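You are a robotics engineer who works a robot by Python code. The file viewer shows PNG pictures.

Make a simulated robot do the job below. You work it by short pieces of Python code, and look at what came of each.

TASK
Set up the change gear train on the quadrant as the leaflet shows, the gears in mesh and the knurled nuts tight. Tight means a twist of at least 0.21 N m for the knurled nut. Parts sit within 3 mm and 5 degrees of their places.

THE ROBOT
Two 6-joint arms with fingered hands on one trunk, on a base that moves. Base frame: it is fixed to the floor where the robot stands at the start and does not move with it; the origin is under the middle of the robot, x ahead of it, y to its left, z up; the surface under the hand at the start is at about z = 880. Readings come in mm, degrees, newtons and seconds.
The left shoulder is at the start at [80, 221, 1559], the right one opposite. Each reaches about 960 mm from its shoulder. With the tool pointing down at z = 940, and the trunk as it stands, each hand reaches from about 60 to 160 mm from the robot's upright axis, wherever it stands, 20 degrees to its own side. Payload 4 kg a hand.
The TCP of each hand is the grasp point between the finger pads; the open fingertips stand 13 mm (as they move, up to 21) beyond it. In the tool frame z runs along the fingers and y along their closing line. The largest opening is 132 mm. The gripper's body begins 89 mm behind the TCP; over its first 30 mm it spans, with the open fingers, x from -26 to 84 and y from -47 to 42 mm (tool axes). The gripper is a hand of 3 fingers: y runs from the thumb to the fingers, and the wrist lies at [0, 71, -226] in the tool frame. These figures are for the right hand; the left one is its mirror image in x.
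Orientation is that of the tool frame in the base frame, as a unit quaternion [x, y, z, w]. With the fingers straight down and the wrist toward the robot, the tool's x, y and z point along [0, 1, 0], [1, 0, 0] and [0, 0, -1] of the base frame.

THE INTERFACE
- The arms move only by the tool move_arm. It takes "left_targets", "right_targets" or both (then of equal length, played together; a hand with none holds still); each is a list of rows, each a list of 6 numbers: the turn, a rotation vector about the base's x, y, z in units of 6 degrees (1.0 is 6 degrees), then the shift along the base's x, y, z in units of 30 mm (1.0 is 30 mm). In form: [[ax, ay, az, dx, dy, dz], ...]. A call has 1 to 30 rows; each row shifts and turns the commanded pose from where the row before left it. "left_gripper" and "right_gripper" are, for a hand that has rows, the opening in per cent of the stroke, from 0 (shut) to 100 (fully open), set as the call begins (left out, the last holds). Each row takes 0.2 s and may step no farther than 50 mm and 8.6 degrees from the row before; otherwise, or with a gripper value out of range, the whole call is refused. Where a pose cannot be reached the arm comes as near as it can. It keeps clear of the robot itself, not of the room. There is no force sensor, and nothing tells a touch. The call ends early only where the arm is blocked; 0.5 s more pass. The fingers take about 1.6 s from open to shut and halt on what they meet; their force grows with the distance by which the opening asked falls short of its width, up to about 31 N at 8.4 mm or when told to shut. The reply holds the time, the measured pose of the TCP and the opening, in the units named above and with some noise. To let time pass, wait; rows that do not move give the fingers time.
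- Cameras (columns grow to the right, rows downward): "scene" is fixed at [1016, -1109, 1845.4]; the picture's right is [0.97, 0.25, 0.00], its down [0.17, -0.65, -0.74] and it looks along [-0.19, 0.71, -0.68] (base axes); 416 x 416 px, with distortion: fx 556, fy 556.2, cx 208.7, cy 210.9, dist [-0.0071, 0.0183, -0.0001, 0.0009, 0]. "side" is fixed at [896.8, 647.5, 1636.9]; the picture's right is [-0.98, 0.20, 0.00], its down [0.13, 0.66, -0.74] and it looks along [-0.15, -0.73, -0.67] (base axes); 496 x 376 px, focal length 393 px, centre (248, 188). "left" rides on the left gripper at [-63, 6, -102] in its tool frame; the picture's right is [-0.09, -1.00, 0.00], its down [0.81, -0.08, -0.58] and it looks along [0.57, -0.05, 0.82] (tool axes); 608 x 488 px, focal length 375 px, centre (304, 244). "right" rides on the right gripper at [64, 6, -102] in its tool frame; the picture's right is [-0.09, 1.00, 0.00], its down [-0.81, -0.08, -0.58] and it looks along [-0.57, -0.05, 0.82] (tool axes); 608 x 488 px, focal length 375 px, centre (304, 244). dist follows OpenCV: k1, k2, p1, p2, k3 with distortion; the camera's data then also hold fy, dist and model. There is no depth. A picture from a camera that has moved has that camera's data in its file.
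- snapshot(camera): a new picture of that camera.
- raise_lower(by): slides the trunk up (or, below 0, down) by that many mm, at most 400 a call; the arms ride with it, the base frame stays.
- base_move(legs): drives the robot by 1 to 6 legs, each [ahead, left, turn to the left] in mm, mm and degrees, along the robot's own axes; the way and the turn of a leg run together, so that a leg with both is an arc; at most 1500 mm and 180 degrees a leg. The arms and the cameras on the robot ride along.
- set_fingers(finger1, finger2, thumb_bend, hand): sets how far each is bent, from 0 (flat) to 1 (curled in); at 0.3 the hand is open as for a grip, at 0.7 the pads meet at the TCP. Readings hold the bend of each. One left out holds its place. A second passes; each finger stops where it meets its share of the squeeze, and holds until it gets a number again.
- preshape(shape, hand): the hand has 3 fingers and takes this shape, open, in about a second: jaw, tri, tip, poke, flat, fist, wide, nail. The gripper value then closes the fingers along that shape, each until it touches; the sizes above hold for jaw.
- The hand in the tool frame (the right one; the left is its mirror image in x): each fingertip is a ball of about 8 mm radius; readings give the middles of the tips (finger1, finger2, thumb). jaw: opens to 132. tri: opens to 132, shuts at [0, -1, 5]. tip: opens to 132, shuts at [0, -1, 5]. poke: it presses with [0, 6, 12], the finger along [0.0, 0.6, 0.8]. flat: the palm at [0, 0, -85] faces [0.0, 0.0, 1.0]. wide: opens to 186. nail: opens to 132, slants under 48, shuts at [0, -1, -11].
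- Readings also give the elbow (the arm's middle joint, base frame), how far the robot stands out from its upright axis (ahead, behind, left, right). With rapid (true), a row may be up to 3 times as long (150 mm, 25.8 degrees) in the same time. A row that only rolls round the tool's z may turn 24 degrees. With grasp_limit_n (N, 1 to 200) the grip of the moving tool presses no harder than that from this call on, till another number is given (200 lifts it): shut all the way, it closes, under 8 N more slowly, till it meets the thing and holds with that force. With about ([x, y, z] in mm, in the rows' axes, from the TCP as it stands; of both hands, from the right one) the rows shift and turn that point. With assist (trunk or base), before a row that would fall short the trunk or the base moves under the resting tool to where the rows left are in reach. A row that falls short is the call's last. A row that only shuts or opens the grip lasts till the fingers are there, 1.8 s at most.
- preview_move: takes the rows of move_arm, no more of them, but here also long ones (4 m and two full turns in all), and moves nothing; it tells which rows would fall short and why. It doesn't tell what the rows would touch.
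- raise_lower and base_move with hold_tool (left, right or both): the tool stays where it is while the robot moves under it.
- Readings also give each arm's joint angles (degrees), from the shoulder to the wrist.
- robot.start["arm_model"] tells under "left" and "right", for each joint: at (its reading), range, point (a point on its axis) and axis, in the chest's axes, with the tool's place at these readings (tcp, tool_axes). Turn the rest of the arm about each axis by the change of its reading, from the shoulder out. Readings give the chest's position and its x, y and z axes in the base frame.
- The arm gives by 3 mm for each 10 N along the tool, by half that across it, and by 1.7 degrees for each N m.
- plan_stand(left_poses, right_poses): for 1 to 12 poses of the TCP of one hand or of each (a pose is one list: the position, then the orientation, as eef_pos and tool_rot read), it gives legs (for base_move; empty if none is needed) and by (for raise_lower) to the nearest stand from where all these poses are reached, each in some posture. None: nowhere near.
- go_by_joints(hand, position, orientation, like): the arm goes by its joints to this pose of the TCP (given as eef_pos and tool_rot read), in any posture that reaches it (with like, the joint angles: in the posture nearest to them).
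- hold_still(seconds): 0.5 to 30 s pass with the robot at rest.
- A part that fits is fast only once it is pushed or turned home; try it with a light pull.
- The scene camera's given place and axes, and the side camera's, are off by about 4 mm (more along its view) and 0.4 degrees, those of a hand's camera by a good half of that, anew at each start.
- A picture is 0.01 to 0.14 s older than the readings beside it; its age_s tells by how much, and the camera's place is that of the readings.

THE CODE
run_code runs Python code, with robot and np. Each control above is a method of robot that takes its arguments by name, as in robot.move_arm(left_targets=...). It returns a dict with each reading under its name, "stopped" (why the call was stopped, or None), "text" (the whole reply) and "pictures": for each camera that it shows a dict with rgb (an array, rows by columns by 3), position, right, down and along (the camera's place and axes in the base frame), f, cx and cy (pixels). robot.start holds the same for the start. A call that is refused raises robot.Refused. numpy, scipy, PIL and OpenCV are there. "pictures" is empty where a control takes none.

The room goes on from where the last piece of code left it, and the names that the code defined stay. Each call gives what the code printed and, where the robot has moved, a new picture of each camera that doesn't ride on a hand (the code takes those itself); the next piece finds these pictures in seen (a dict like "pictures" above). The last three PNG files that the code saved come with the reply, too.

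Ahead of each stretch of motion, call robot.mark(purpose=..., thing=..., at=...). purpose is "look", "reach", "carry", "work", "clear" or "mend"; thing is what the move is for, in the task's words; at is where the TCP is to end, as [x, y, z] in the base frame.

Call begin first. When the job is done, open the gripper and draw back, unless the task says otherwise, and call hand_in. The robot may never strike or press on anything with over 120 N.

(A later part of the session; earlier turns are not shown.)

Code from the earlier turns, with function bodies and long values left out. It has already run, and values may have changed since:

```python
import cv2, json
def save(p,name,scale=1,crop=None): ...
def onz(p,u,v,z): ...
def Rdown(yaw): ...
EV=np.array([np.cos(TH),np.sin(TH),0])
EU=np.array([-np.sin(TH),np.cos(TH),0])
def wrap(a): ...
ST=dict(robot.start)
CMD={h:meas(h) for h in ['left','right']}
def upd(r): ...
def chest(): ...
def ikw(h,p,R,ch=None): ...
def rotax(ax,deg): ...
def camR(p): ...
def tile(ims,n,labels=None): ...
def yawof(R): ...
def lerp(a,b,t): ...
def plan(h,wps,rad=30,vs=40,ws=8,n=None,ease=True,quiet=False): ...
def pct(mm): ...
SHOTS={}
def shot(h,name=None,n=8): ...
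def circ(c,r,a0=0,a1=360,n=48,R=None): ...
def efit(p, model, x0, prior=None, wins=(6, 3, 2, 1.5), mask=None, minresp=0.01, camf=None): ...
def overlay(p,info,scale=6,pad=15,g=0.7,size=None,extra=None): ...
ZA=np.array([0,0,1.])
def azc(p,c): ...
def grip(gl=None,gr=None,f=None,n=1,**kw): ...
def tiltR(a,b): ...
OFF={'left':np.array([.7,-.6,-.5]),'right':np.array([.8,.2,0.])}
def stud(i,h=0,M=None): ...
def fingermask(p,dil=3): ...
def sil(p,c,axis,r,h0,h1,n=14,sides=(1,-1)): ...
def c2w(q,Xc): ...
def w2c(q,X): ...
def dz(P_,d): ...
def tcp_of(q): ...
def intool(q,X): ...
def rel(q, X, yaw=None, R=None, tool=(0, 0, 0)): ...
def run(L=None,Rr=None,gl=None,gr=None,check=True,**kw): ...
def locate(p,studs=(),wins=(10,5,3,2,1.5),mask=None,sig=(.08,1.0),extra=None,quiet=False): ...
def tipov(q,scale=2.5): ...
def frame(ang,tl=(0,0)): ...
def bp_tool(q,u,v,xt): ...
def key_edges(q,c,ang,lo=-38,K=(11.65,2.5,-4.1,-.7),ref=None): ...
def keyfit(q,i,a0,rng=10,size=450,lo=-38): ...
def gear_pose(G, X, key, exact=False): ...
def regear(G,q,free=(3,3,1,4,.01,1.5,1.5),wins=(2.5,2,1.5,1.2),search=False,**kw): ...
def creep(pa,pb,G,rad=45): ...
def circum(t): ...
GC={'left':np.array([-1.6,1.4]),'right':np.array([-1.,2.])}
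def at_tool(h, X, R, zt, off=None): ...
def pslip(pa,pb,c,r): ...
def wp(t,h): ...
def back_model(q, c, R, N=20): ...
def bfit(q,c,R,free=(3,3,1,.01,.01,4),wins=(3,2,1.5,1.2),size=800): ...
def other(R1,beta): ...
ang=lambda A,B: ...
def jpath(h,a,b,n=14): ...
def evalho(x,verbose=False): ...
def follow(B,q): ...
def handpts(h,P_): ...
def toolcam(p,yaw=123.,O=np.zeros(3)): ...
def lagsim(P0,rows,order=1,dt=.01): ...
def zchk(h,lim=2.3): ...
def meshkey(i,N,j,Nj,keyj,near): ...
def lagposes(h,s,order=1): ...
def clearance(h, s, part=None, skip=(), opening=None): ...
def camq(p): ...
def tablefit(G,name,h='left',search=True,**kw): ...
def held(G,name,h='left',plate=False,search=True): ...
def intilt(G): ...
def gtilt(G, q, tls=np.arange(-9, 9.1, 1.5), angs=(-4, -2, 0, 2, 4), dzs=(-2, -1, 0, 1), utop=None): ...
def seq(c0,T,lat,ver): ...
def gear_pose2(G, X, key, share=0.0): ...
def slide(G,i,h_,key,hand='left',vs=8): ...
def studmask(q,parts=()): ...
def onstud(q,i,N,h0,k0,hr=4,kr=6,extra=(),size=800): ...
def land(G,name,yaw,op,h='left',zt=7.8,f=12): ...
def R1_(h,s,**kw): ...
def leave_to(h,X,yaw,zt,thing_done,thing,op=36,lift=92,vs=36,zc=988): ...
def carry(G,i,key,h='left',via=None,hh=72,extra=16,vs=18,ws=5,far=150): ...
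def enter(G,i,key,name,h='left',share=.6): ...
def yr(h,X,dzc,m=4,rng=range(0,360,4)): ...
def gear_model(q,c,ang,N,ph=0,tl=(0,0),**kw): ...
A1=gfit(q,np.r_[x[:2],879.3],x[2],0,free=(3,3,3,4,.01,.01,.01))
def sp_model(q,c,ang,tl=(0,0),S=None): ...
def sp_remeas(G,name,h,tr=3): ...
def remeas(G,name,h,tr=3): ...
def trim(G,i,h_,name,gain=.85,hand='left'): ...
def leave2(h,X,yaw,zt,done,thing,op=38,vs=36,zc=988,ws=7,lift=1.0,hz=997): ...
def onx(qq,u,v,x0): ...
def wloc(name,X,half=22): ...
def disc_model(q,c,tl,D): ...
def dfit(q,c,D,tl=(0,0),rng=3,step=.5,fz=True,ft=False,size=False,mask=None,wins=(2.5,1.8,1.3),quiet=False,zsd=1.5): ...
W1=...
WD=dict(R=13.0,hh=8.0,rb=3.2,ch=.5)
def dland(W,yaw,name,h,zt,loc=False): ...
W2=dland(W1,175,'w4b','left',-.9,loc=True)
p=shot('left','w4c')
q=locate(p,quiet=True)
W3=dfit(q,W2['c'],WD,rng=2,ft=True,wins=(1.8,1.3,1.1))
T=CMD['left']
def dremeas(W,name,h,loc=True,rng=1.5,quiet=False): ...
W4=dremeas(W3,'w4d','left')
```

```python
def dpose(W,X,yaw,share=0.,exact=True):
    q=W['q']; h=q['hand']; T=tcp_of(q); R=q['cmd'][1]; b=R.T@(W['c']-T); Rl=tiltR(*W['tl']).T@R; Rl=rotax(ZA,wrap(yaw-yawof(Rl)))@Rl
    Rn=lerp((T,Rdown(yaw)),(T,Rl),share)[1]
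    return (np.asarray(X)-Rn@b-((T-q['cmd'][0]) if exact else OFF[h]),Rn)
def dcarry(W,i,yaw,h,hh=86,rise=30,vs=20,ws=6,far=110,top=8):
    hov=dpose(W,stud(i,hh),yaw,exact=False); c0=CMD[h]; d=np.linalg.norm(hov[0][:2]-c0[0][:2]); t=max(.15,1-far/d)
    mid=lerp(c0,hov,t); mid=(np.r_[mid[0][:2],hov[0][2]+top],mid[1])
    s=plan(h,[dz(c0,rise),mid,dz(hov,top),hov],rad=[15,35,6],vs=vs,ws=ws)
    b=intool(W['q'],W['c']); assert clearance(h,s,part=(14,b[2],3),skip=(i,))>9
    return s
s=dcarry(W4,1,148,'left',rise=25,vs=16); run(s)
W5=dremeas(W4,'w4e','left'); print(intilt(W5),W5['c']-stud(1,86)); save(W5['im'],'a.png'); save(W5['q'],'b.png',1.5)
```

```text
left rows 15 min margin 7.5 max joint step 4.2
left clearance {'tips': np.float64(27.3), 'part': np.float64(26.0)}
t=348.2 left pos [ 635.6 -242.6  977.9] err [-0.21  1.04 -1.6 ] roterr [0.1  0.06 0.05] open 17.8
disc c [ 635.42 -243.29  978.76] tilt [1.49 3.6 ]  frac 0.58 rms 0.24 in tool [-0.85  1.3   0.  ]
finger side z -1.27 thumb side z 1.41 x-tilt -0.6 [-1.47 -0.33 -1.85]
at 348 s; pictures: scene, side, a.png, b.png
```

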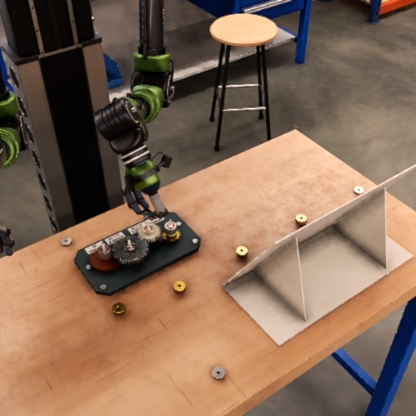

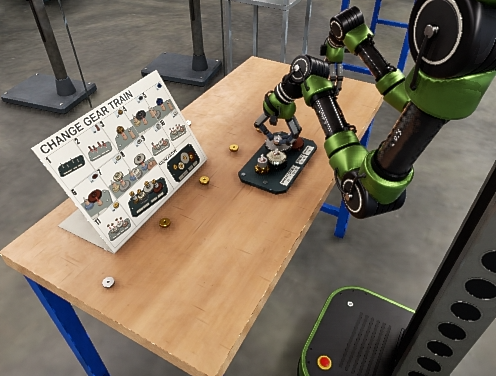

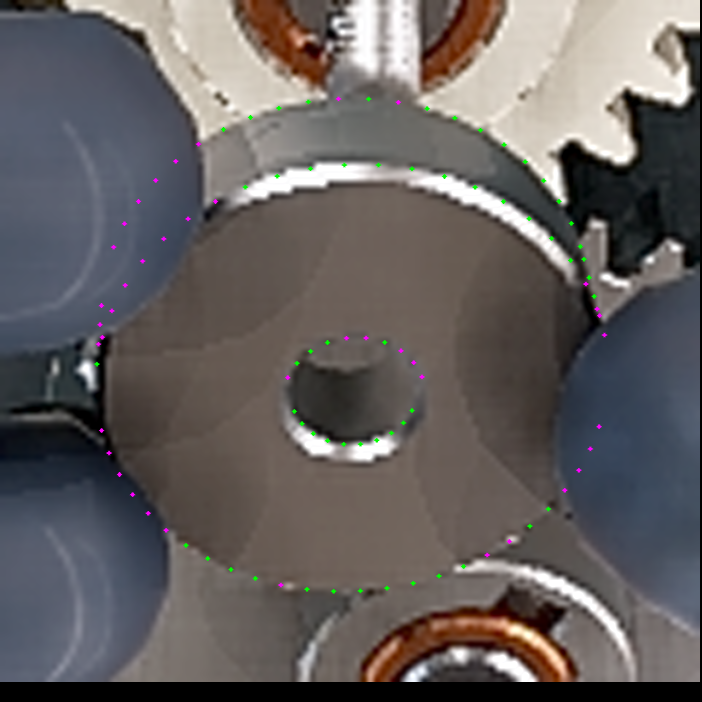

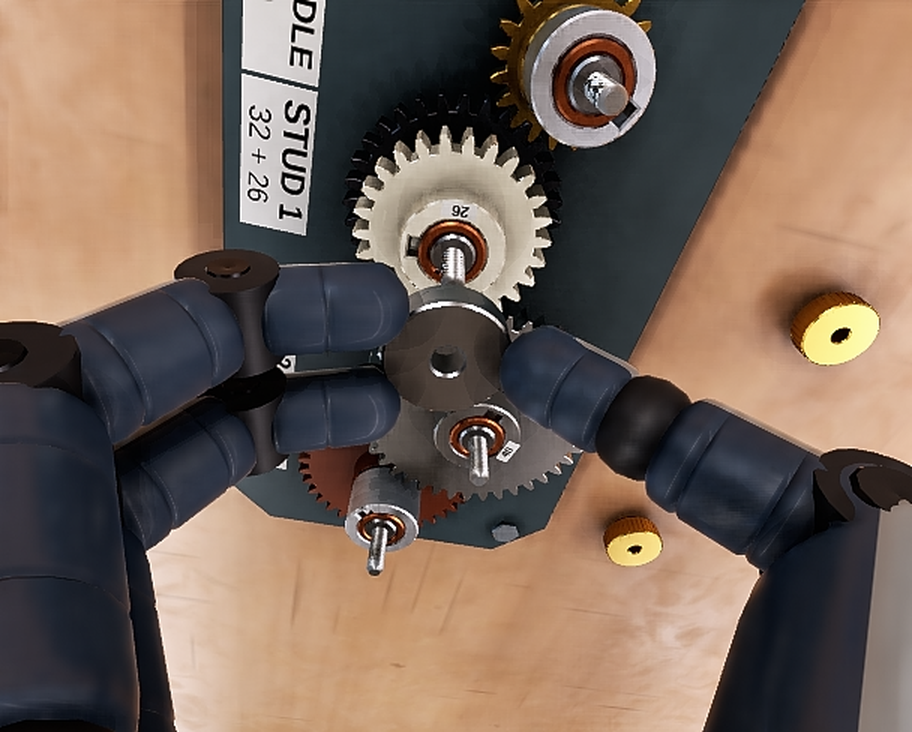

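```python
print(ST['left_fingertips'],ST['left_bend'],ST['left_opening'])
def stud_model(q,c,top=62.3,low=45.5):
    # c: point of the axis at the plate
    a=azc(q,c); E=[circ(c+[0,0,44.56-.7],5.9,a-100,a+100,16)+(0,),circ(c+[0,0,44.56],5.15,a-110,a+110,16)+(0,),circ(c+[0,0,43.6],8.35,a-120,a+120,22)+(0,)]
    return E+[s_[:2]+(0,) for s_ in sil(q,c,ZA,2.92,low+3,top-3,10)]
def studfit(q,i,top=62.3,extra=None):
    c=stud(i,0); x,inf=efit(q,lambda x:stud_model(q,c+[x[0],x[1],0],top),[0,0],wins=(1.5,1.2),mask=fingermask(q,2)); print('stud',i,'offset',x,'frac %.2f'%inf['frac']); return x,overlay(q,inf,size=450,pad=10)
ims=[studfit(W5['q'],i)[1] for i in range(4)]
save(tile(ims,4),'a.png')
cmp=[cv2.resize(SHOTS[n_]['rgb'][170:300,230:400],None,fx=4,fy=4,interpolation=cv2.INTER_CUBIC) for n_ in('w4d','w4e')]
save(np.hstack(cmp),'b.png')
```

```text
[[-11.5, 17.0, -11.1], [11.6, 17.3, -11.4], [0.1, -19.4, -12.0]] [0.71, 0.71, 0.49] 17.8
stud 0 offset [-0.17  0.2 ] frac 0.72
stud 1 offset [0.11 0.08] frac 0.82
stud 2 offset [0.04 0.07] frac 0.81
stud 3 offset [0.14 0.25] frac 0.74
at 348 s; pictures: a.png, b.png
```

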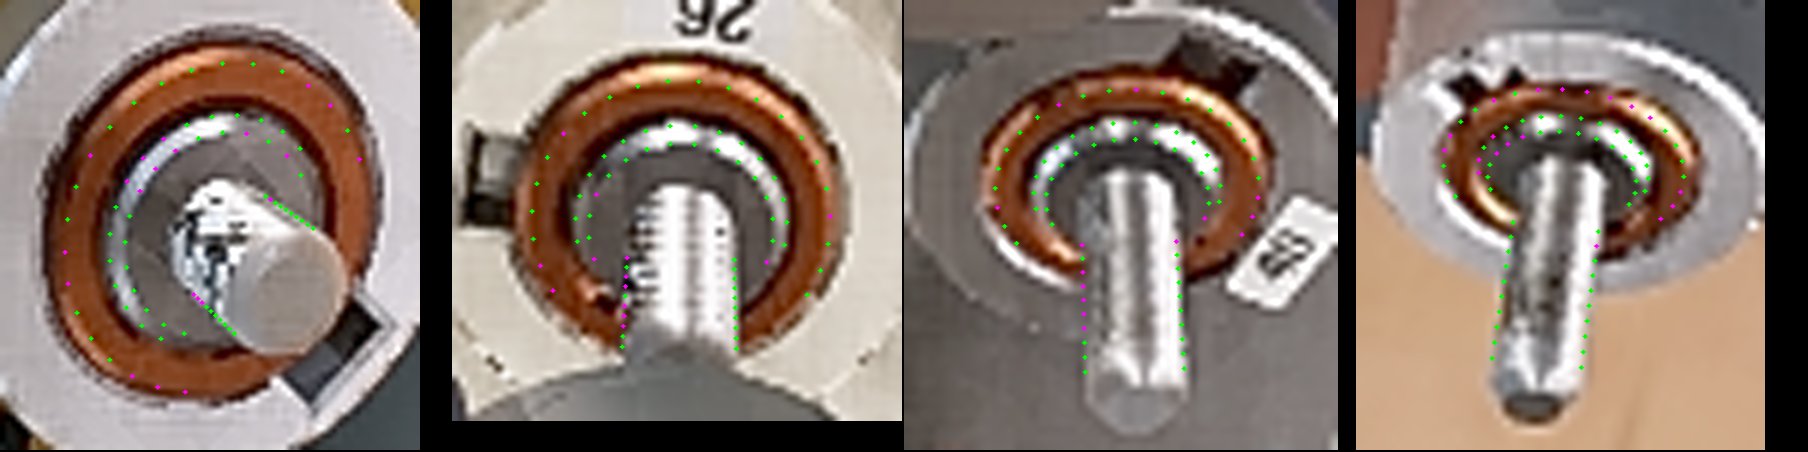

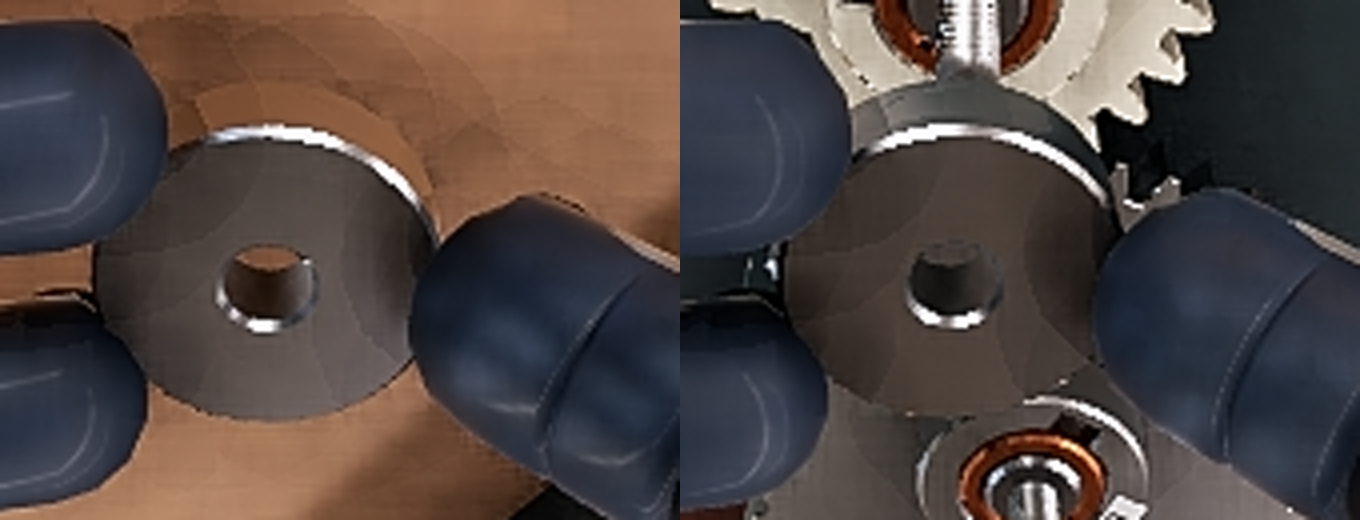

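```python
def dover(W,i,yaw,h,name,hh=64.8,share=.8,tol=.8,n=2):
    e=W['c']-stud(i,hh); T=dpose(W,stud(i,hh)+e*[.3,.3,0],yaw,share); R1_(h,seq(CMD[h],T,[.5,.9,1,1,1],[.15,.45,.75,.93,1]))
    W=dremeas(W,name+'1',h); e=W['c']-stud(i,hh); print(intilt(W),'off',e)
    for k in range(n):
        if np.hypot(*e[:2])<tol: break
        R1_(h,[(CMD[h][0]-[e[0]*.65,e[1]*.65,max(0,min(e[2]+.3,.6))],CMD[h][1])]); W=dremeas(W,name+'t%d'%k,h); e=W['c']-stud(i,hh); print('off',e)
    return W
W6=dover(W5,1,148,'left','w4f'); save(W6['im'],'a.png')
```

```text
t=349.8 left pos [ 636.5 -243.   958.5] err [-0.34  0.41 -1.71] roterr [0.29 0.02 0.04] open 17.7
disc c [ 635.96 -242.24  958.67] tilt [0.27 0.7 ]  frac 0.66 rms 0.24 in tool [-0.99  1.47 -0.  ]
finger side z -1.27 thumb side z 1.40 x-tilt -0.7 off [-0.94  0.73 -0.74]
t=350.7 left pos [ 638.1 -244.   957.4] err [ 0.65 -0.12 -2.81] roterr [0.29 0.02 0.04] open 1.6
disc c [ 638.1  -242.99  958.11] tilt [1.12 4.01]  frac 0.21 rms 0.41 in tool [-1.78  0.82  0.91]
off [ 1.2  -0.02 -1.29]
t=351.6 left pos [ 635.3 -244.   958.3] err [-1.37 -0.13 -1.91] roterr [ 0.19 -0.03  0.04] open 0.3
disc c [ 638.7  -242.14  956.95] tilt [0.81 3.62]  frac 0.10 rms 0.25 in tool [-3.36  0.33  2.06]
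off [ 1.81  0.83 -2.46]
at 356 s; pictures: scene, side, a.png
```

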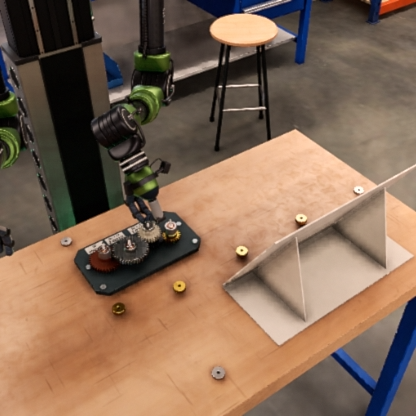

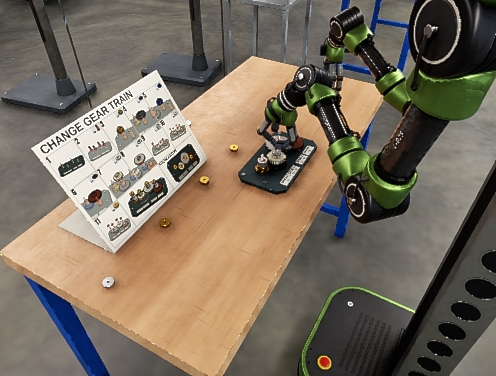

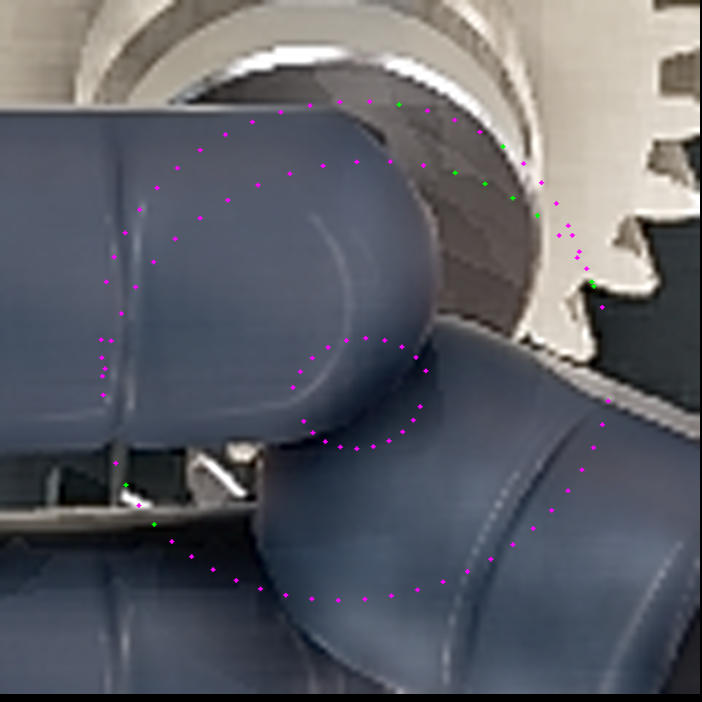

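```python
q=W6['q']; save(q,'b.png',1.5)
for h_ in (44.56,):
    Wd=dfit(q,stud(1,h_),WD,rng=1,wins=(2,1.5,1.2)); print(Wd['c']-stud(1,0))
save(Wd['im'],'a.png')
print(ST['left_fingertips'],tcp_of(q)-stud(1,0))
save(np.hstack([cv2.resize(SHOTS[n_]['rgb'][140:300,220:400],None,fx=3,fy=3,interpolation=cv2.INTER_CUBIC) for n_ in('w4f1','w4ft0','w4ft1')]),'c.png')
```

```text
disc c [ 636.95 -243.76  937.67] tilt [0. 0.]  frac 0.37 rms 0.15 in tool [-0.89  1.99 21.25]
[ 0.05 -0.79 43.07]
[[-12.5, 3.6, -12.0], [11.7, 2.7, -11.4], [0.3, -5.7, -12.6]] [ 0.2  -2.15 64.39]
at 356 s; pictures: b.png, a.png, c.png
```

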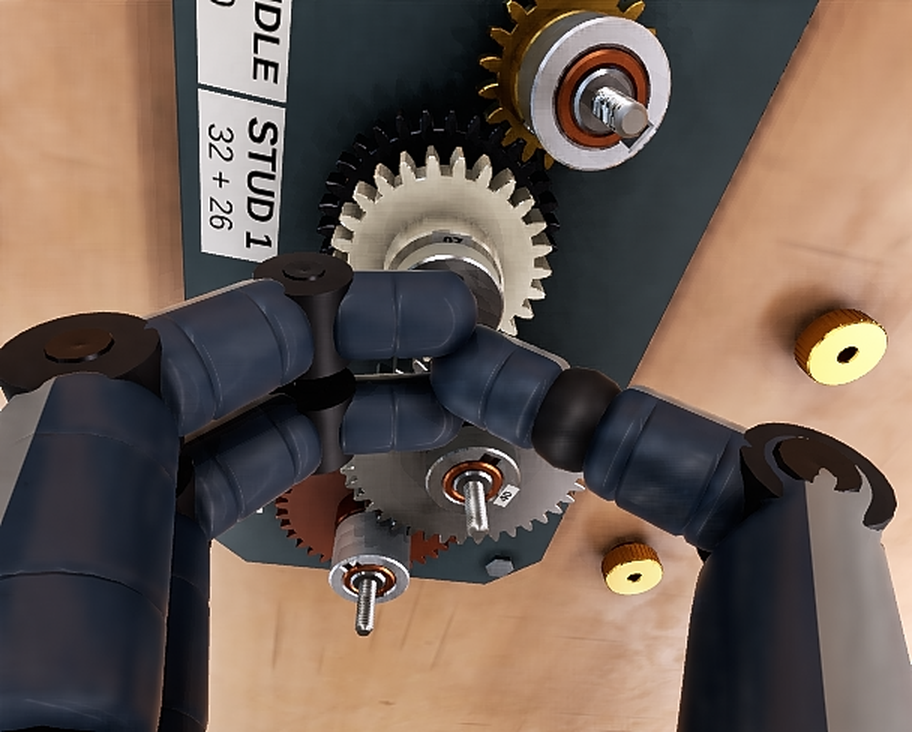

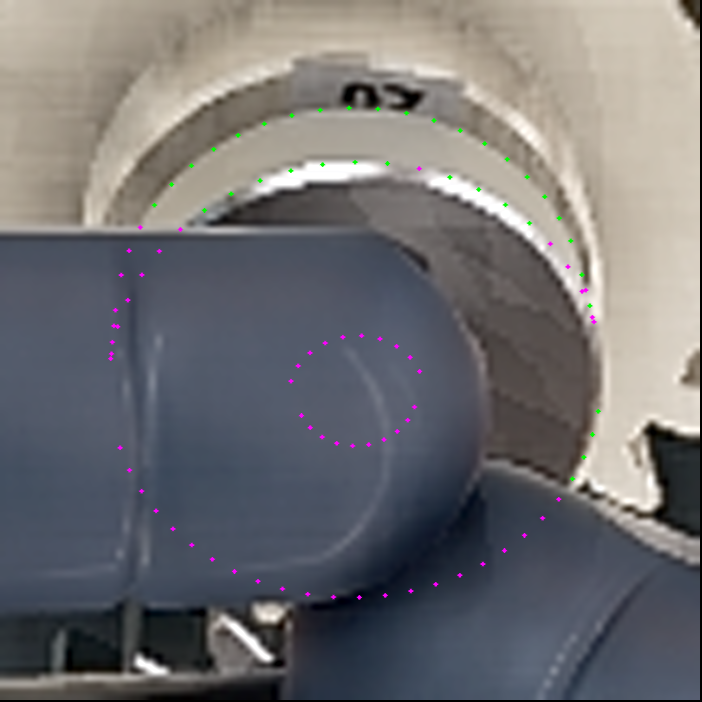

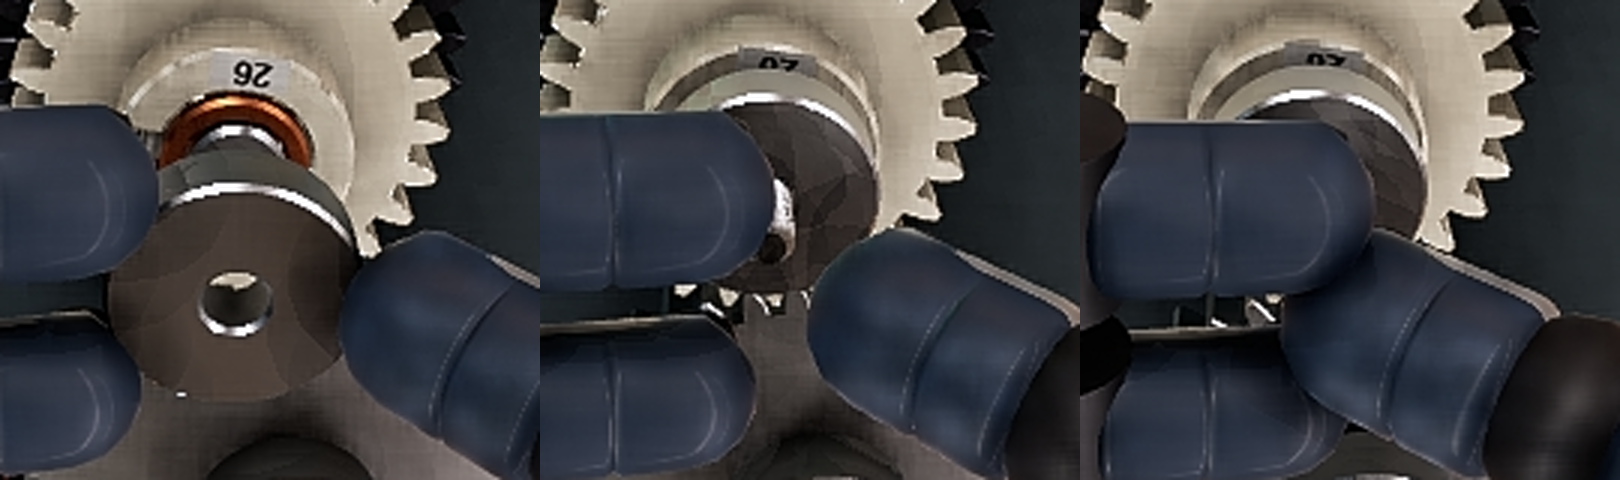

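```python
w3=dfit(W4['q'],[438.2-3,-286.6-1,879.3],WD,rng=3,step=1,fz=False); save(w3['im'],'a.png')
qq=A1['q']; c=onz(qq,671/1.5,719/1.5,887.3)-[0,0,8]; w1=dfit(qq,c,WD,rng=3,step=1,fz=False); save(w1['im'],'b.png')
PL=at_tool('left',w1['c'],Rdown(215),42); PR=at_tool('right',w3['c'],Rdown(92),42)
sL=plan('left',[(np.r_[CMD['left'][0][:2],997],CMD['left'][1]),(np.r_[PL[0][:2],975],PL[1]),PL],rad=[20,45],vs=40,ws=7)
sR=plan('right',[(np.r_[PR[0][:2],985],PR[1]),PR],rad=[45],vs=40,ws=7,n=len(sL))
print(clearance('left',sL,opening=38),clearance('right',sR,opening=38))
print(min(np.linalg.norm(handpts('left',a)[:,None]-handpts('right',b)[None],axis=2).min() for a,b in zip(sL,sR)))
```

```text
disc c [ 437.36 -287.33  879.3 ] tilt [0. 0.]  frac 0.70 rms 0.28 in tool [95.74 71.59 16.78]
disc c [1107.91   83.61  879.3 ] tilt [0. 0.]  frac 0.78 rms 0.33 in tool [ 276.9  -150.74   55.4 ]
left rows 19 min margin 26.9 max joint step 8.2
right rows 19 min margin 12.1 max joint step 3.2
left clearance {'tips': np.float64(18.9)}
right clearance {'tips': np.float64(110.0)}
18.9 110.0
226.92071500693763
at 356 s; pictures: a.png, b.png
```

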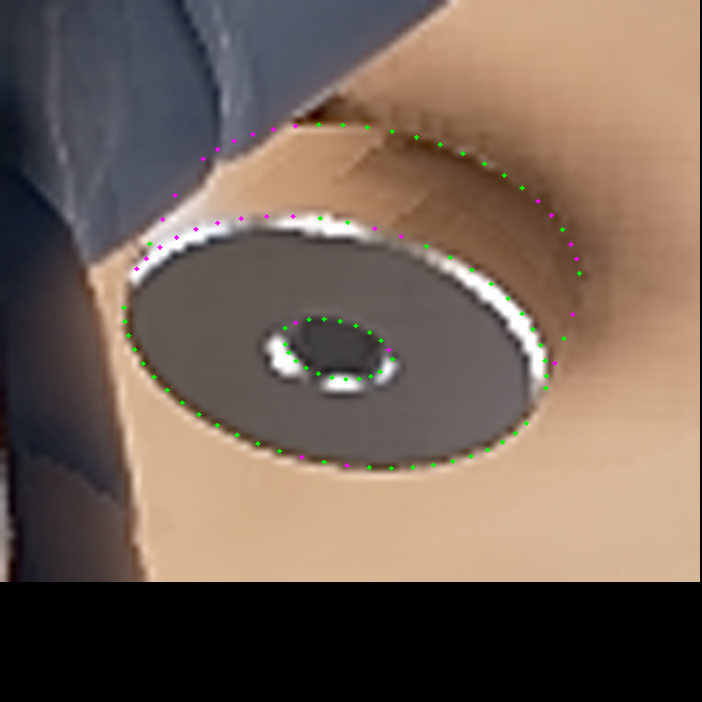

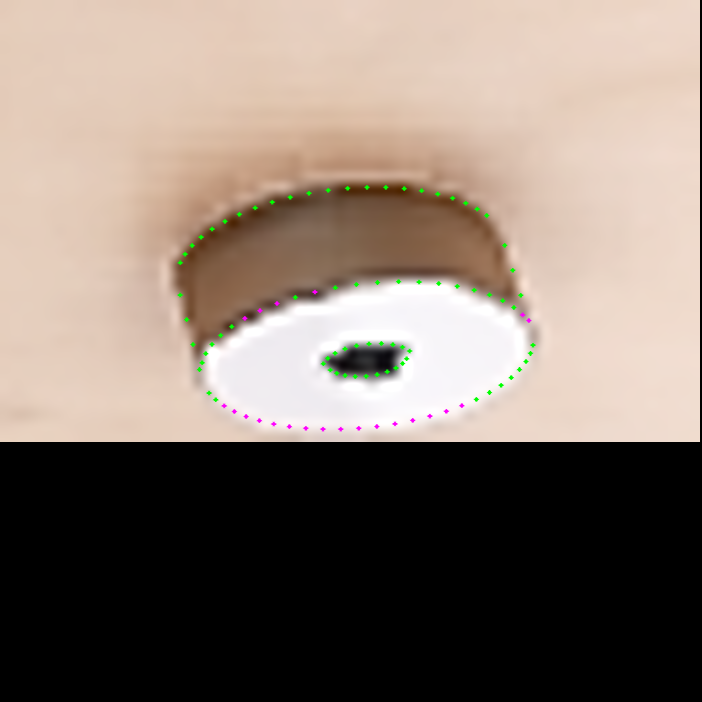

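```python
def span(h,X,ch,m=3,step=3,R0=None):
    ys=np.arange(0,360,step); ok=np.array([ikw(h,np.array(X,float),Rdown(y),ch)[1]>m for y in ys])
    if ok.all(): return (0,360,360)
    k=np.argmin(ok); o=np.roll(ok,-k); best=(0,0,0); i=0
    while i<len(o):
        if o[i]:
            j=i
            while j+1<len(o) and o[j+1]: j+=1
            if (j-i)*step>best[2]: best=(int(ys[(i+k)%len(ys)]),int(ys[(j+k)%len(ys)]),(j-i)*step)
            i=j
        i+=1
    return best
def stand(du=0,dv=0,turn=0,dzc=0):
    c,C=chest(); b=np.r_[ST['robot x, y, heading'][:2],0]; Rz=rotax(ZA,turn)
    return (b+Rz@(c-b)+np.r_[du*EU[:2]+dv*EV[:2],dzc],Rz@C)
c,C=chest(); sh=c+C@[74,-221,0]
for z in (940,950,962):
    print(z,[(r,span('right',np.r_[(sh+C[:,0]*r)[:2],z],stand(dzc=130))[2]) for r in range(430,550,10)])
for turn in (0,-8,-15,8):
  for dv in (0,-40,-80):
    ch=stand(0,dv,turn,130); print(turn,dv,{h:[span(h,stud(i,55),ch)[2] for i in range(4)] for h in('left','right')})
```

```text
940 [(430, 120), (440, 120), (450, 123), (460, 126), (470, 132), (480, 138), (490, 150), (500, 342), (510, 342), (520, 138), (530, 126), (540, 114)]
950 [(430, 114), (440, 117), (450, 120), (460, 120), (470, 123), (480, 129), (490, 135), (500, 147), (510, 342), (520, 156), (530, 135), (540, 120)]
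962 [(430, 111), (440, 111), (450, 114), (460, 117), (470, 117), (480, 120), (490, 126), (500, 129), (510, 138), (520, 342), (530, 150), (540, 132)]
0 0 {'left': [123, 126, 138, 117], 'right': [126, 117, 117, 111]}
0 -40 {'left': [153, 342, 102, 90], 'right': [342, 123, 126, 117]}
0 -80 {'left': [123, 123, 75, 66], 'right': [117, 342, 342, 126]}
-8 0 {'left': [114, 117, 141, 342], 'right': [162, 123, 123, 117]}
-8 -40 {'left': [123, 126, 138, 117], 'right': [120, 150, 342, 126]}
-8 -80 {'left': [345, 345, 99, 90], 'right': [87, 123, 117, 342]}
-15 0 {'left': [111, 114, 123, 132], 'right': [132, 135, 138, 123]}
-15 -40 {'left': [117, 117, 144, 342], 'right': [96, 138, 129, 144]}
-15 -80 {'left': [129, 129, 132, 114], 'right': [63, 96, 93, 123]}
8 0 {'left': [144, 342, 102, 87], 'right': [117, 111, 111, 108]}
8 -40 {'left': [126, 123, 75, 63], 'right': [126, 117, 117, 114]}
8 -80 {'left': [93, 90, 48, 39], 'right': [345, 126, 129, 120]}
at 356 s; pictures: none, as the robot has not moved
```

```python
robot.mark(purpose='reach',thing='second washer (right hand) and third washer (left hand)',at=[float(v) for v in PR[0]])
r=robot.preshape(shape='nail',hand='right'); upd(r); print(ST['right_shape'],ST['right_opening'])
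run(sL,sR,gl=pct(38),gr=pct(38))
pl=shot('left','w1a'); pr=shot('right','w3a')
X1=dfit(camq(pl),w1['c'],WD,rng=5,step=1,fz=False); X3=dfit(locate(pr),w3['c'],WD,rng=5,step=1,fz=False)
save(np.hstack([X1['im'],X3['im']]),'a.png'); save(np.hstack([pl['rgb'],pr['rgb']]),'b.png'); print(ST['right_fingertips'])
```

```text
nail 132.0
t=363.1 left pos [1109.6   83.3  919.2] err [ 0.83 -0.81 -2.1 ] roterr [-0.1   0.05  0.13] open 37.4
t=363.1 right pos [ 437.5 -289.2  921.3] err [ 0.57  0.96 -1.3 ] roterr [-0.24  0.34 -0.05] open 38.3
disc c [1104.79   83.35  879.3 ] tilt [0. 0.]  frac 0.87 rms 0.26 in tool [-4.15  2.4  40.4 ]
locate [ 0.03  0.06  0.02  0.38  1.11 -0.17] inliers 144 of 146 rms 0.12 sd [0.16 0.22 0.28] tcp-cmd [2.23 1.87 0.95]
disc c [ 438.23 -285.9   879.3 ] tilt [0. 0.]  frac 0.84 rms 0.32 in tool [ 0.85  2.42 44.25]
[[12.8, 26.9, -11.1], [-11.3, 27.5, -11.3], [0.2, -27.7, -12.4]]
at 363 s; pictures: scene, side, a.png, b.png
```

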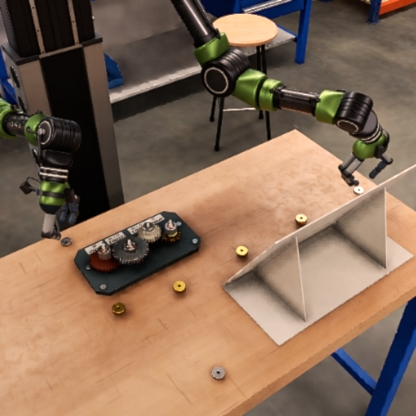

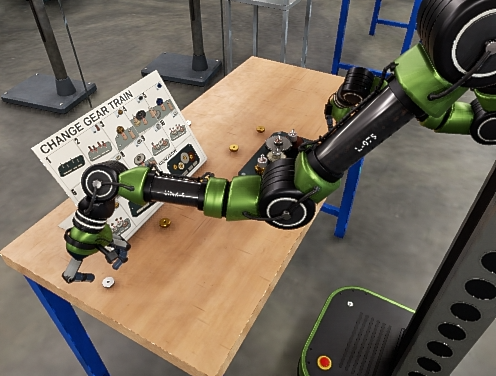

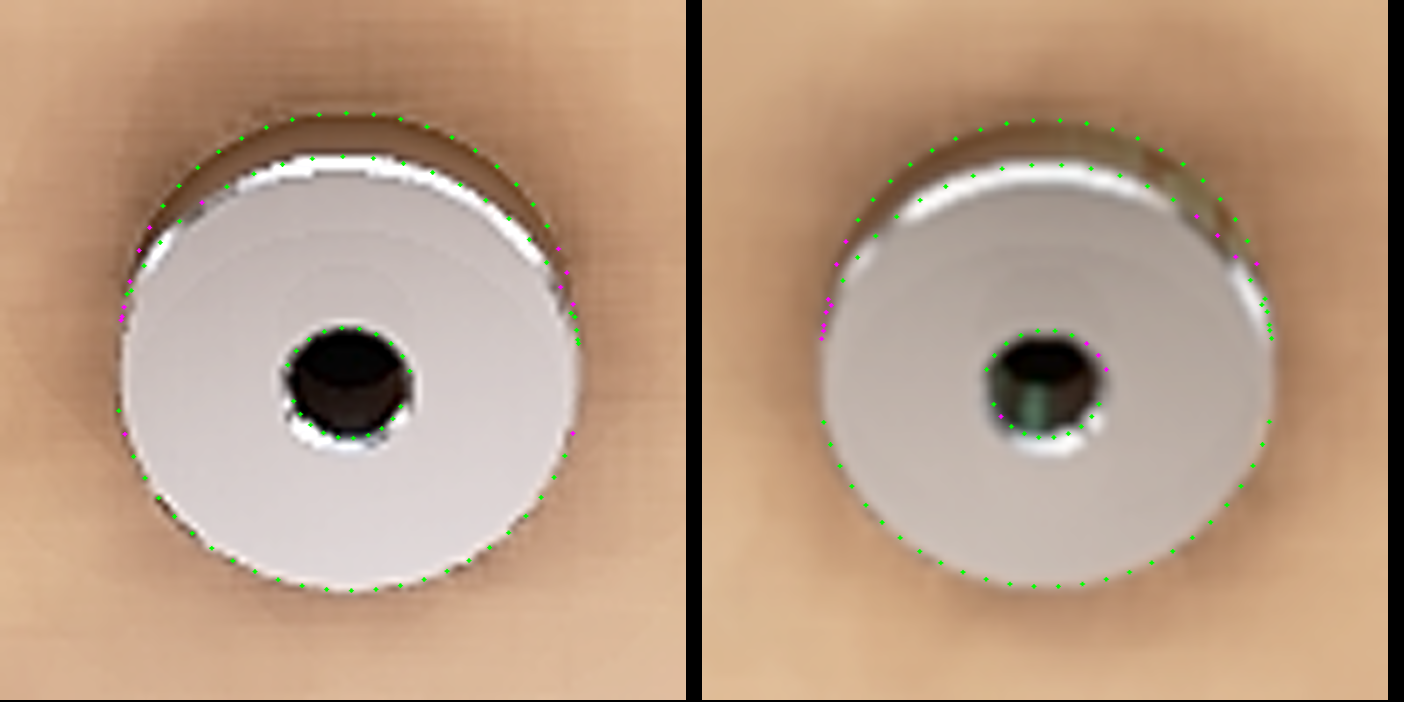

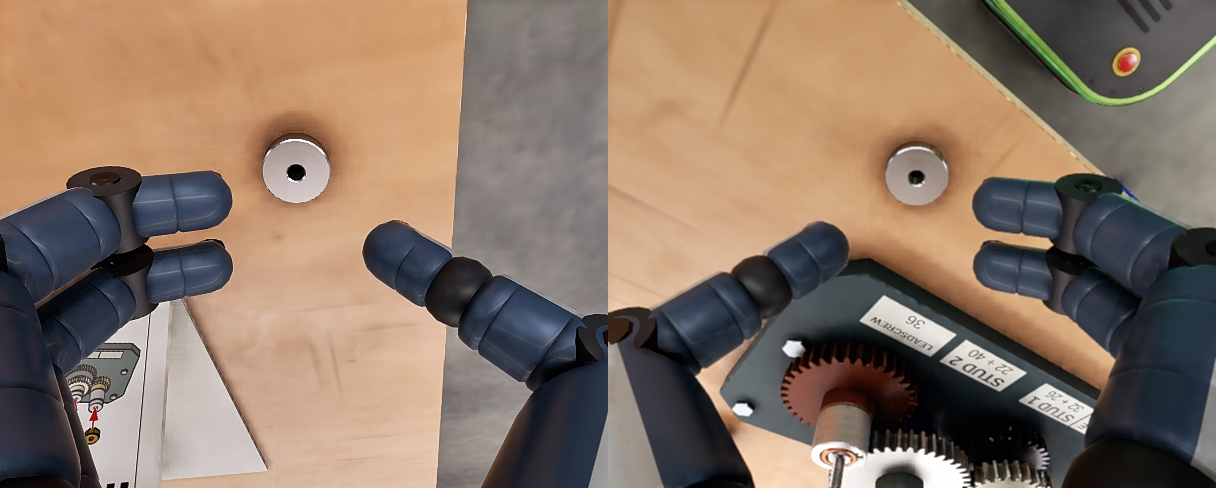

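```python
robot.mark(purpose='reach',thing='second washer',at=[438.,-288.,879.])
P2=rel(X3['q'],X3['c'],92,tool=(GC['right'][0],1.5,0)); P2=(np.r_[P2[0][:2],878.6],P2[1]); print(P2[0])
run(None,seq(CMD['right'],P2,[.6,1,1,1,1,1],[.2,.52,.76,.9,.97,1]))
p=shot('right','w3b'); X3b=dfit(locate(p),X3['c'],WD,rng=2,wins=(1.8,1.3,1.1)); print(ST['right_fingertips']); save(X3b['im'],'a.png'); save(p,'b.png',1.5)
```

```text
[ 435.05 -289.3   878.6 ]
t=364.6 right pos [ 435.9 -289.   878.7] err [0.85 0.3  0.1 ] roterr [-0.23  0.23  0.06] open 38.2
locate [ 0.02 -0.    0.02 -0.1   0.82  0.47] inliers 99 of 99 rms 0.08 sd [0.23 0.24 0.28] tcp-cmd [2.34 2.22 1.29]
disc c [ 438.24 -285.88  879.67] tilt [0. 0.]  frac 0.76 rms 0.27 in tool [-0.9   1.17  0.22]
[[12.8, 26.9, -11.1], [-11.3, 27.5, -11.3], [0.2, -27.7, -12.4]]
at 365 s; pictures: scene, side, a.png, b.png
```

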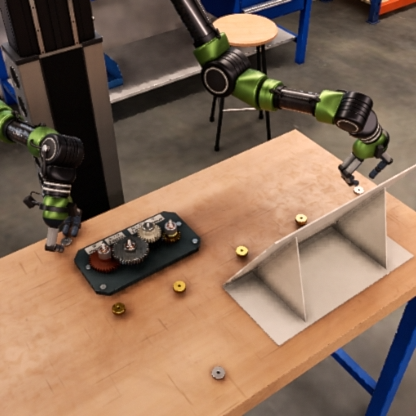

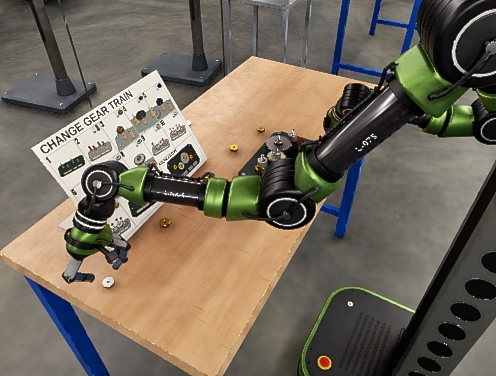

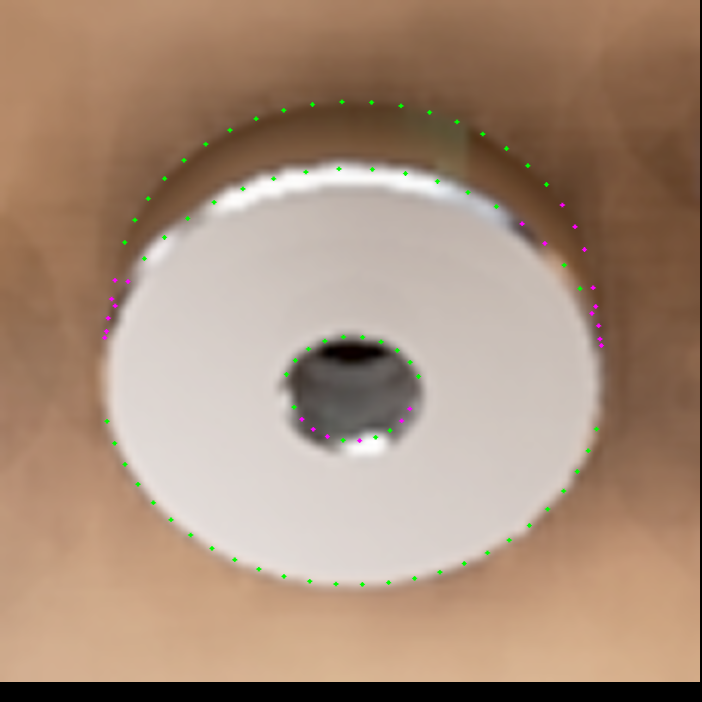

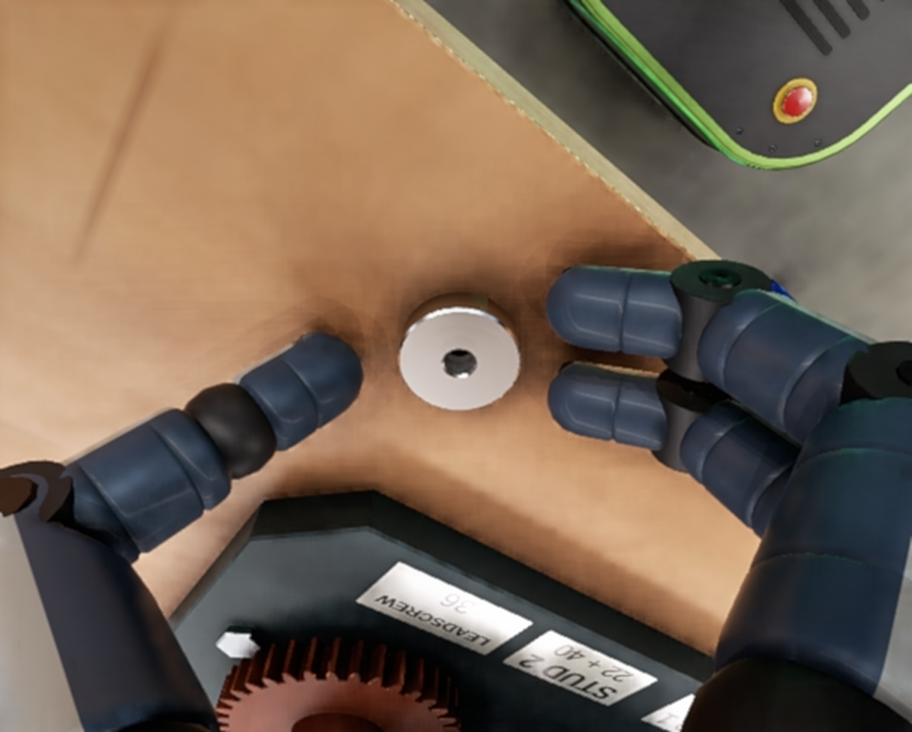

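```python
run(None,[dz(CMD['right'],-1.4)])
grip(gr=0,f=6); print(circum(ST['right_fingertips']),ST['right_opening'])
X3c=dremeas(X3b,'w3c','right'); print(intilt(X3c))
robot.mark(purpose='carry',thing='second washer onto the leadscrew',at=[float(v) for v in stud(3,45)])
T=CMD['right']; run(None,[dz(T,3),dz(T,10),dz(T,18)])
X3d=dremeas(X3c,'w3d','right'); print(intilt(X3d),ST['right_fingertips'],ST['right_opening'])
save(np.hstack([cv2.resize(SHOTS[n_]['rgb'][170:300,200:400],None,fx=3,fy=3,interpolation=cv2.INTER_CUBIC) for n_ in('w3b','w3c','w3d')]),'a.png')
```

```text
t=364.9 right pos [ 435.9 -289.1  878.5] err [0.85 0.2  1.3 ] roterr [-0.46  0.34  0.06] open 38.3
t=366.6 right pos [ 436.1 -287.8  877.4] err [1.05 1.5  0.2 ] roterr [-0.24  0.34  0.06] open 19.8
right tips [[11.7, 16.2, -10.3], [-12.4, 16.7, -10.9], [0.4, -19.8, -12.7]] [0.71, 0.7, 0.48]
[-0.7  0.9 11.7] 19.8
disc c [ 438.36 -286.68  879.4 ] tilt [ 0.04 -0.55]  frac 0.57 rms 0.21 in tool [-0.79  0.43 -1.4 ]
finger side z -1.41 thumb side z -1.40 x-tilt 0.5
t=367.7 right pos [ 435.3 -289.2  893.8] err [ 0.25  0.1  -1.4 ] roterr [-0.24  0.45  0.06] open 19.8
disc c [ 437.45 -286.6   894.62] tilt [ 1.04 -1.95]  frac 0.63 rms 0.24 in tool [-1.01  0.88 -0.13]
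finger side z -0.45 thumb side z 0.23 x-tilt 2.0 [[11.7, 16.2, -10.3], [-12.4, 16.7, -10.9], [0.4, -19.8, -12.7]] 19.8
at 368 s; pictures: scene, side, a.png
```

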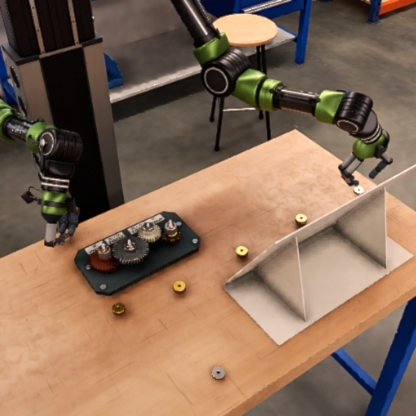

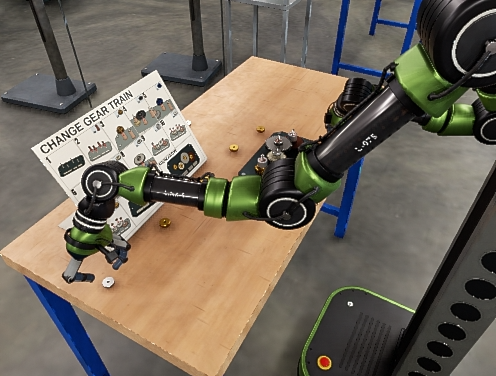

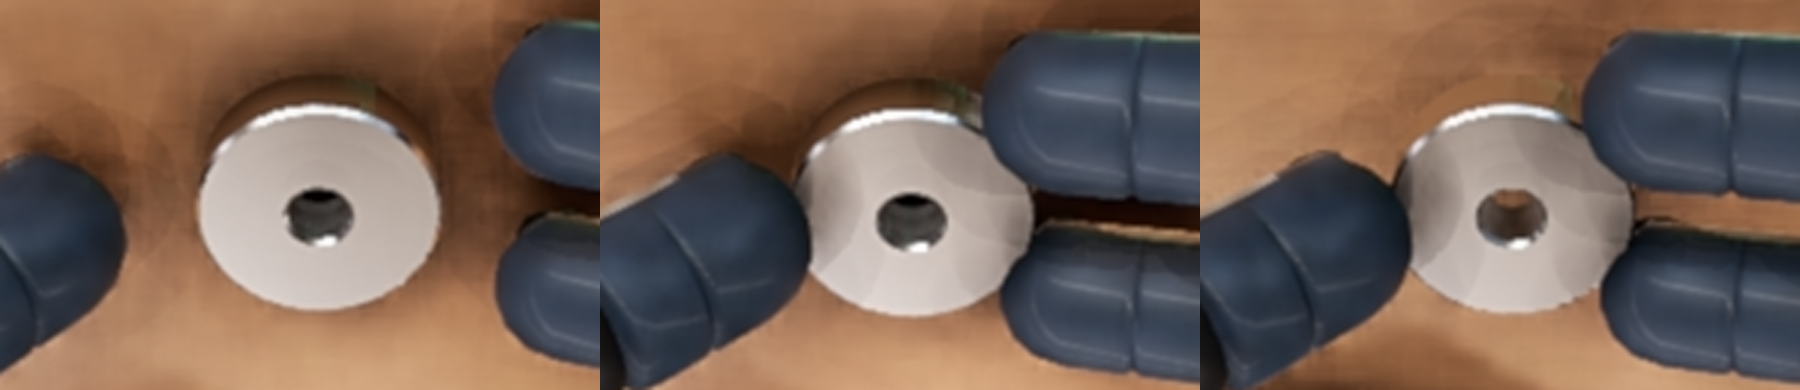

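```python
def dcarry(W,i,yaw,h,hh=67,rise=30,vs=20,ws=6,far=110,top=17,share=.6,via=None):
    hov=dpose(W,stud(i,hh),yaw,share,exact=(via is None)); c0=CMD[h]; d=np.linalg.norm(hov[0][:2]-c0[0][:2]); t=max(.15,1-far/d)
    mid=lerp(c0,hov,t); mid=(np.r_[mid[0][:2],hov[0][2]+top],mid[1])
    s=plan(h,([dz(c0,rise)] if via is None else via)+[mid,dz(hov,top),hov],rad=[15]*(1 if via is None else len(via))+[35,12],vs=vs,ws=ws)
    b=intool(W['q'],W['c']); assert clearance(h,s,part=(14,b[2],3),skip=(i,))>4
    return s
s=dcarry(X3d,3,112,'right',rise=25,vs=16); run(None,s)
X3e=dremeas(X3d,'w3e','right'); print(intilt(X3e),X3e['c']-stud(3,67),ST['right_opening']); save(X3e['im'],'a.png'); save(X3e['q'],'b.png',1.5)
```

```text
right rows 16 min margin 15.4 max joint step 2.4
right clearance {'tips': np.float64(11.1), 'part': np.float64(5.4)}
t=371.2 right pos [ 560.3 -331.3  961.4] err [ 0.76  1.55 -0.82] roterr [-0.56 -0.14 -0.2 ] open 20.2
disc c [ 561.64 -329.38  963.3 ] tilt [1.96 0.49]  frac 0.59 rms 0.28 in tool [-1.24  0.23 -0.58]
finger side z -1.44 thumb side z 0.37 x-tilt 1.5 [0.06 0.49 1.7 ] 20.2
at 371 s; pictures: scene, side, a.png, b.png
```

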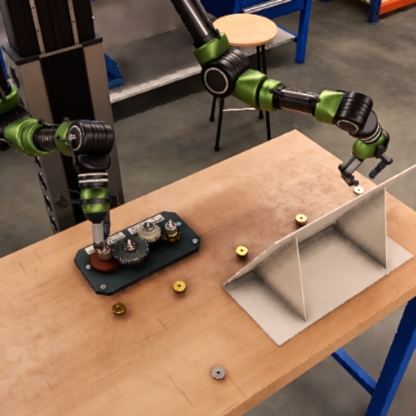

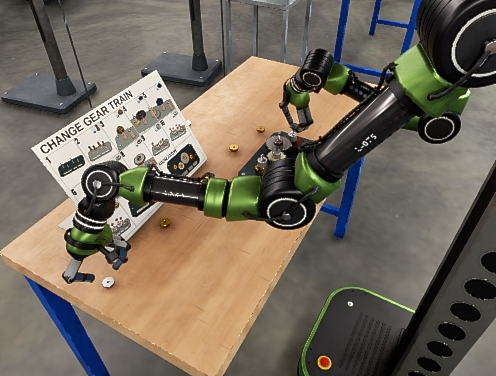

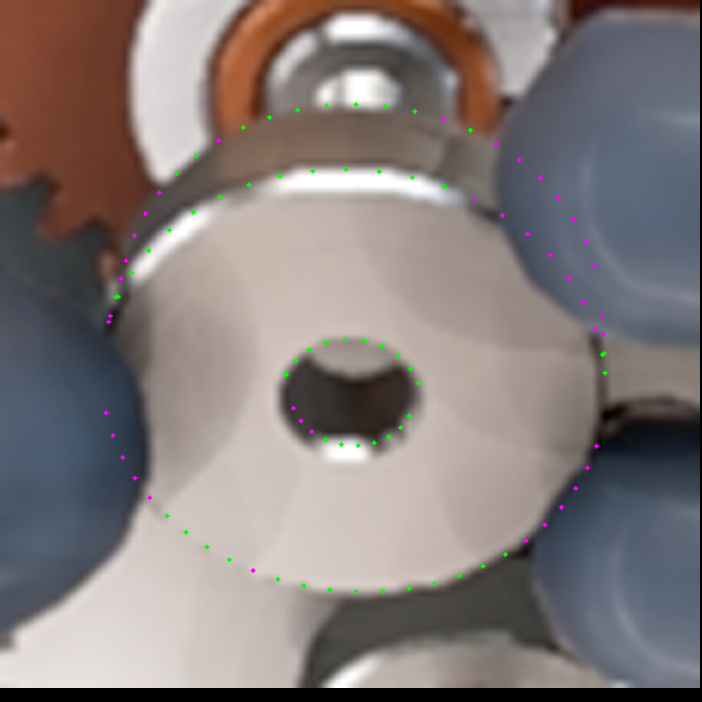

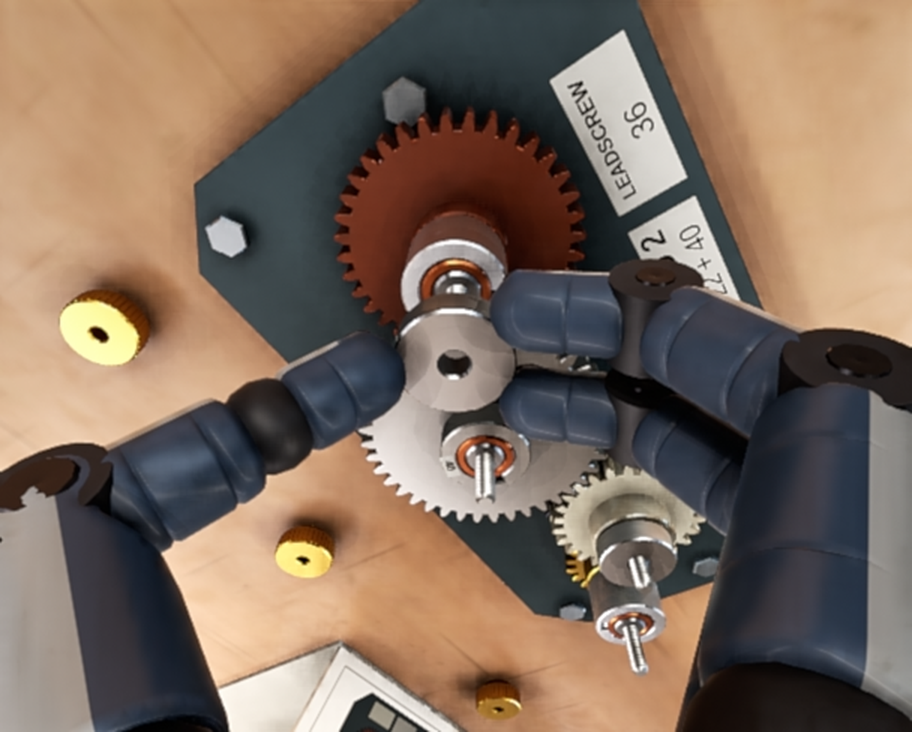

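```python
def ddown(W,i,yaw,h,name,hh=58.5,share=.8,g=.35):
    e=W['c']-stud(i,hh); T=dpose(W,stud(i,hh)+e*[g,g,0],yaw,share); n=max(4,int(round(e[2]/2.0)))
    R1_(h,seq(CMD[h],T,[.7]+[1]*(n-1),np.linspace(0,1,n+1)[1:])); zchk(h)
    W2=dremeas(W,name,h); print(intilt(W2),'off',W2['c']-stud(i,hh),ST[h+'_opening']); return W2
X3f=ddown(X3e,3,112,'right','w3f'); save(X3f['im'],'a.png')
```

```text
t=372.4 right pos [ 560.8 -334.3  952.8] err [ 1.29 -1.12  0.78] roterr [-0.11 -0.22 -0.18] open 20.2
disc c [ 562.18 -330.36  955.06] tilt [ 0.81 -0.98]  frac 0.48 rms 0.27 in tool [-1.51  0.59 -1.21]
finger side z -2.02 thumb side z -0.31 x-tilt 2.4 off [ 0.6  -0.48  1.96] 20.2
at 372 s; pictures: scene, side, a.png
```

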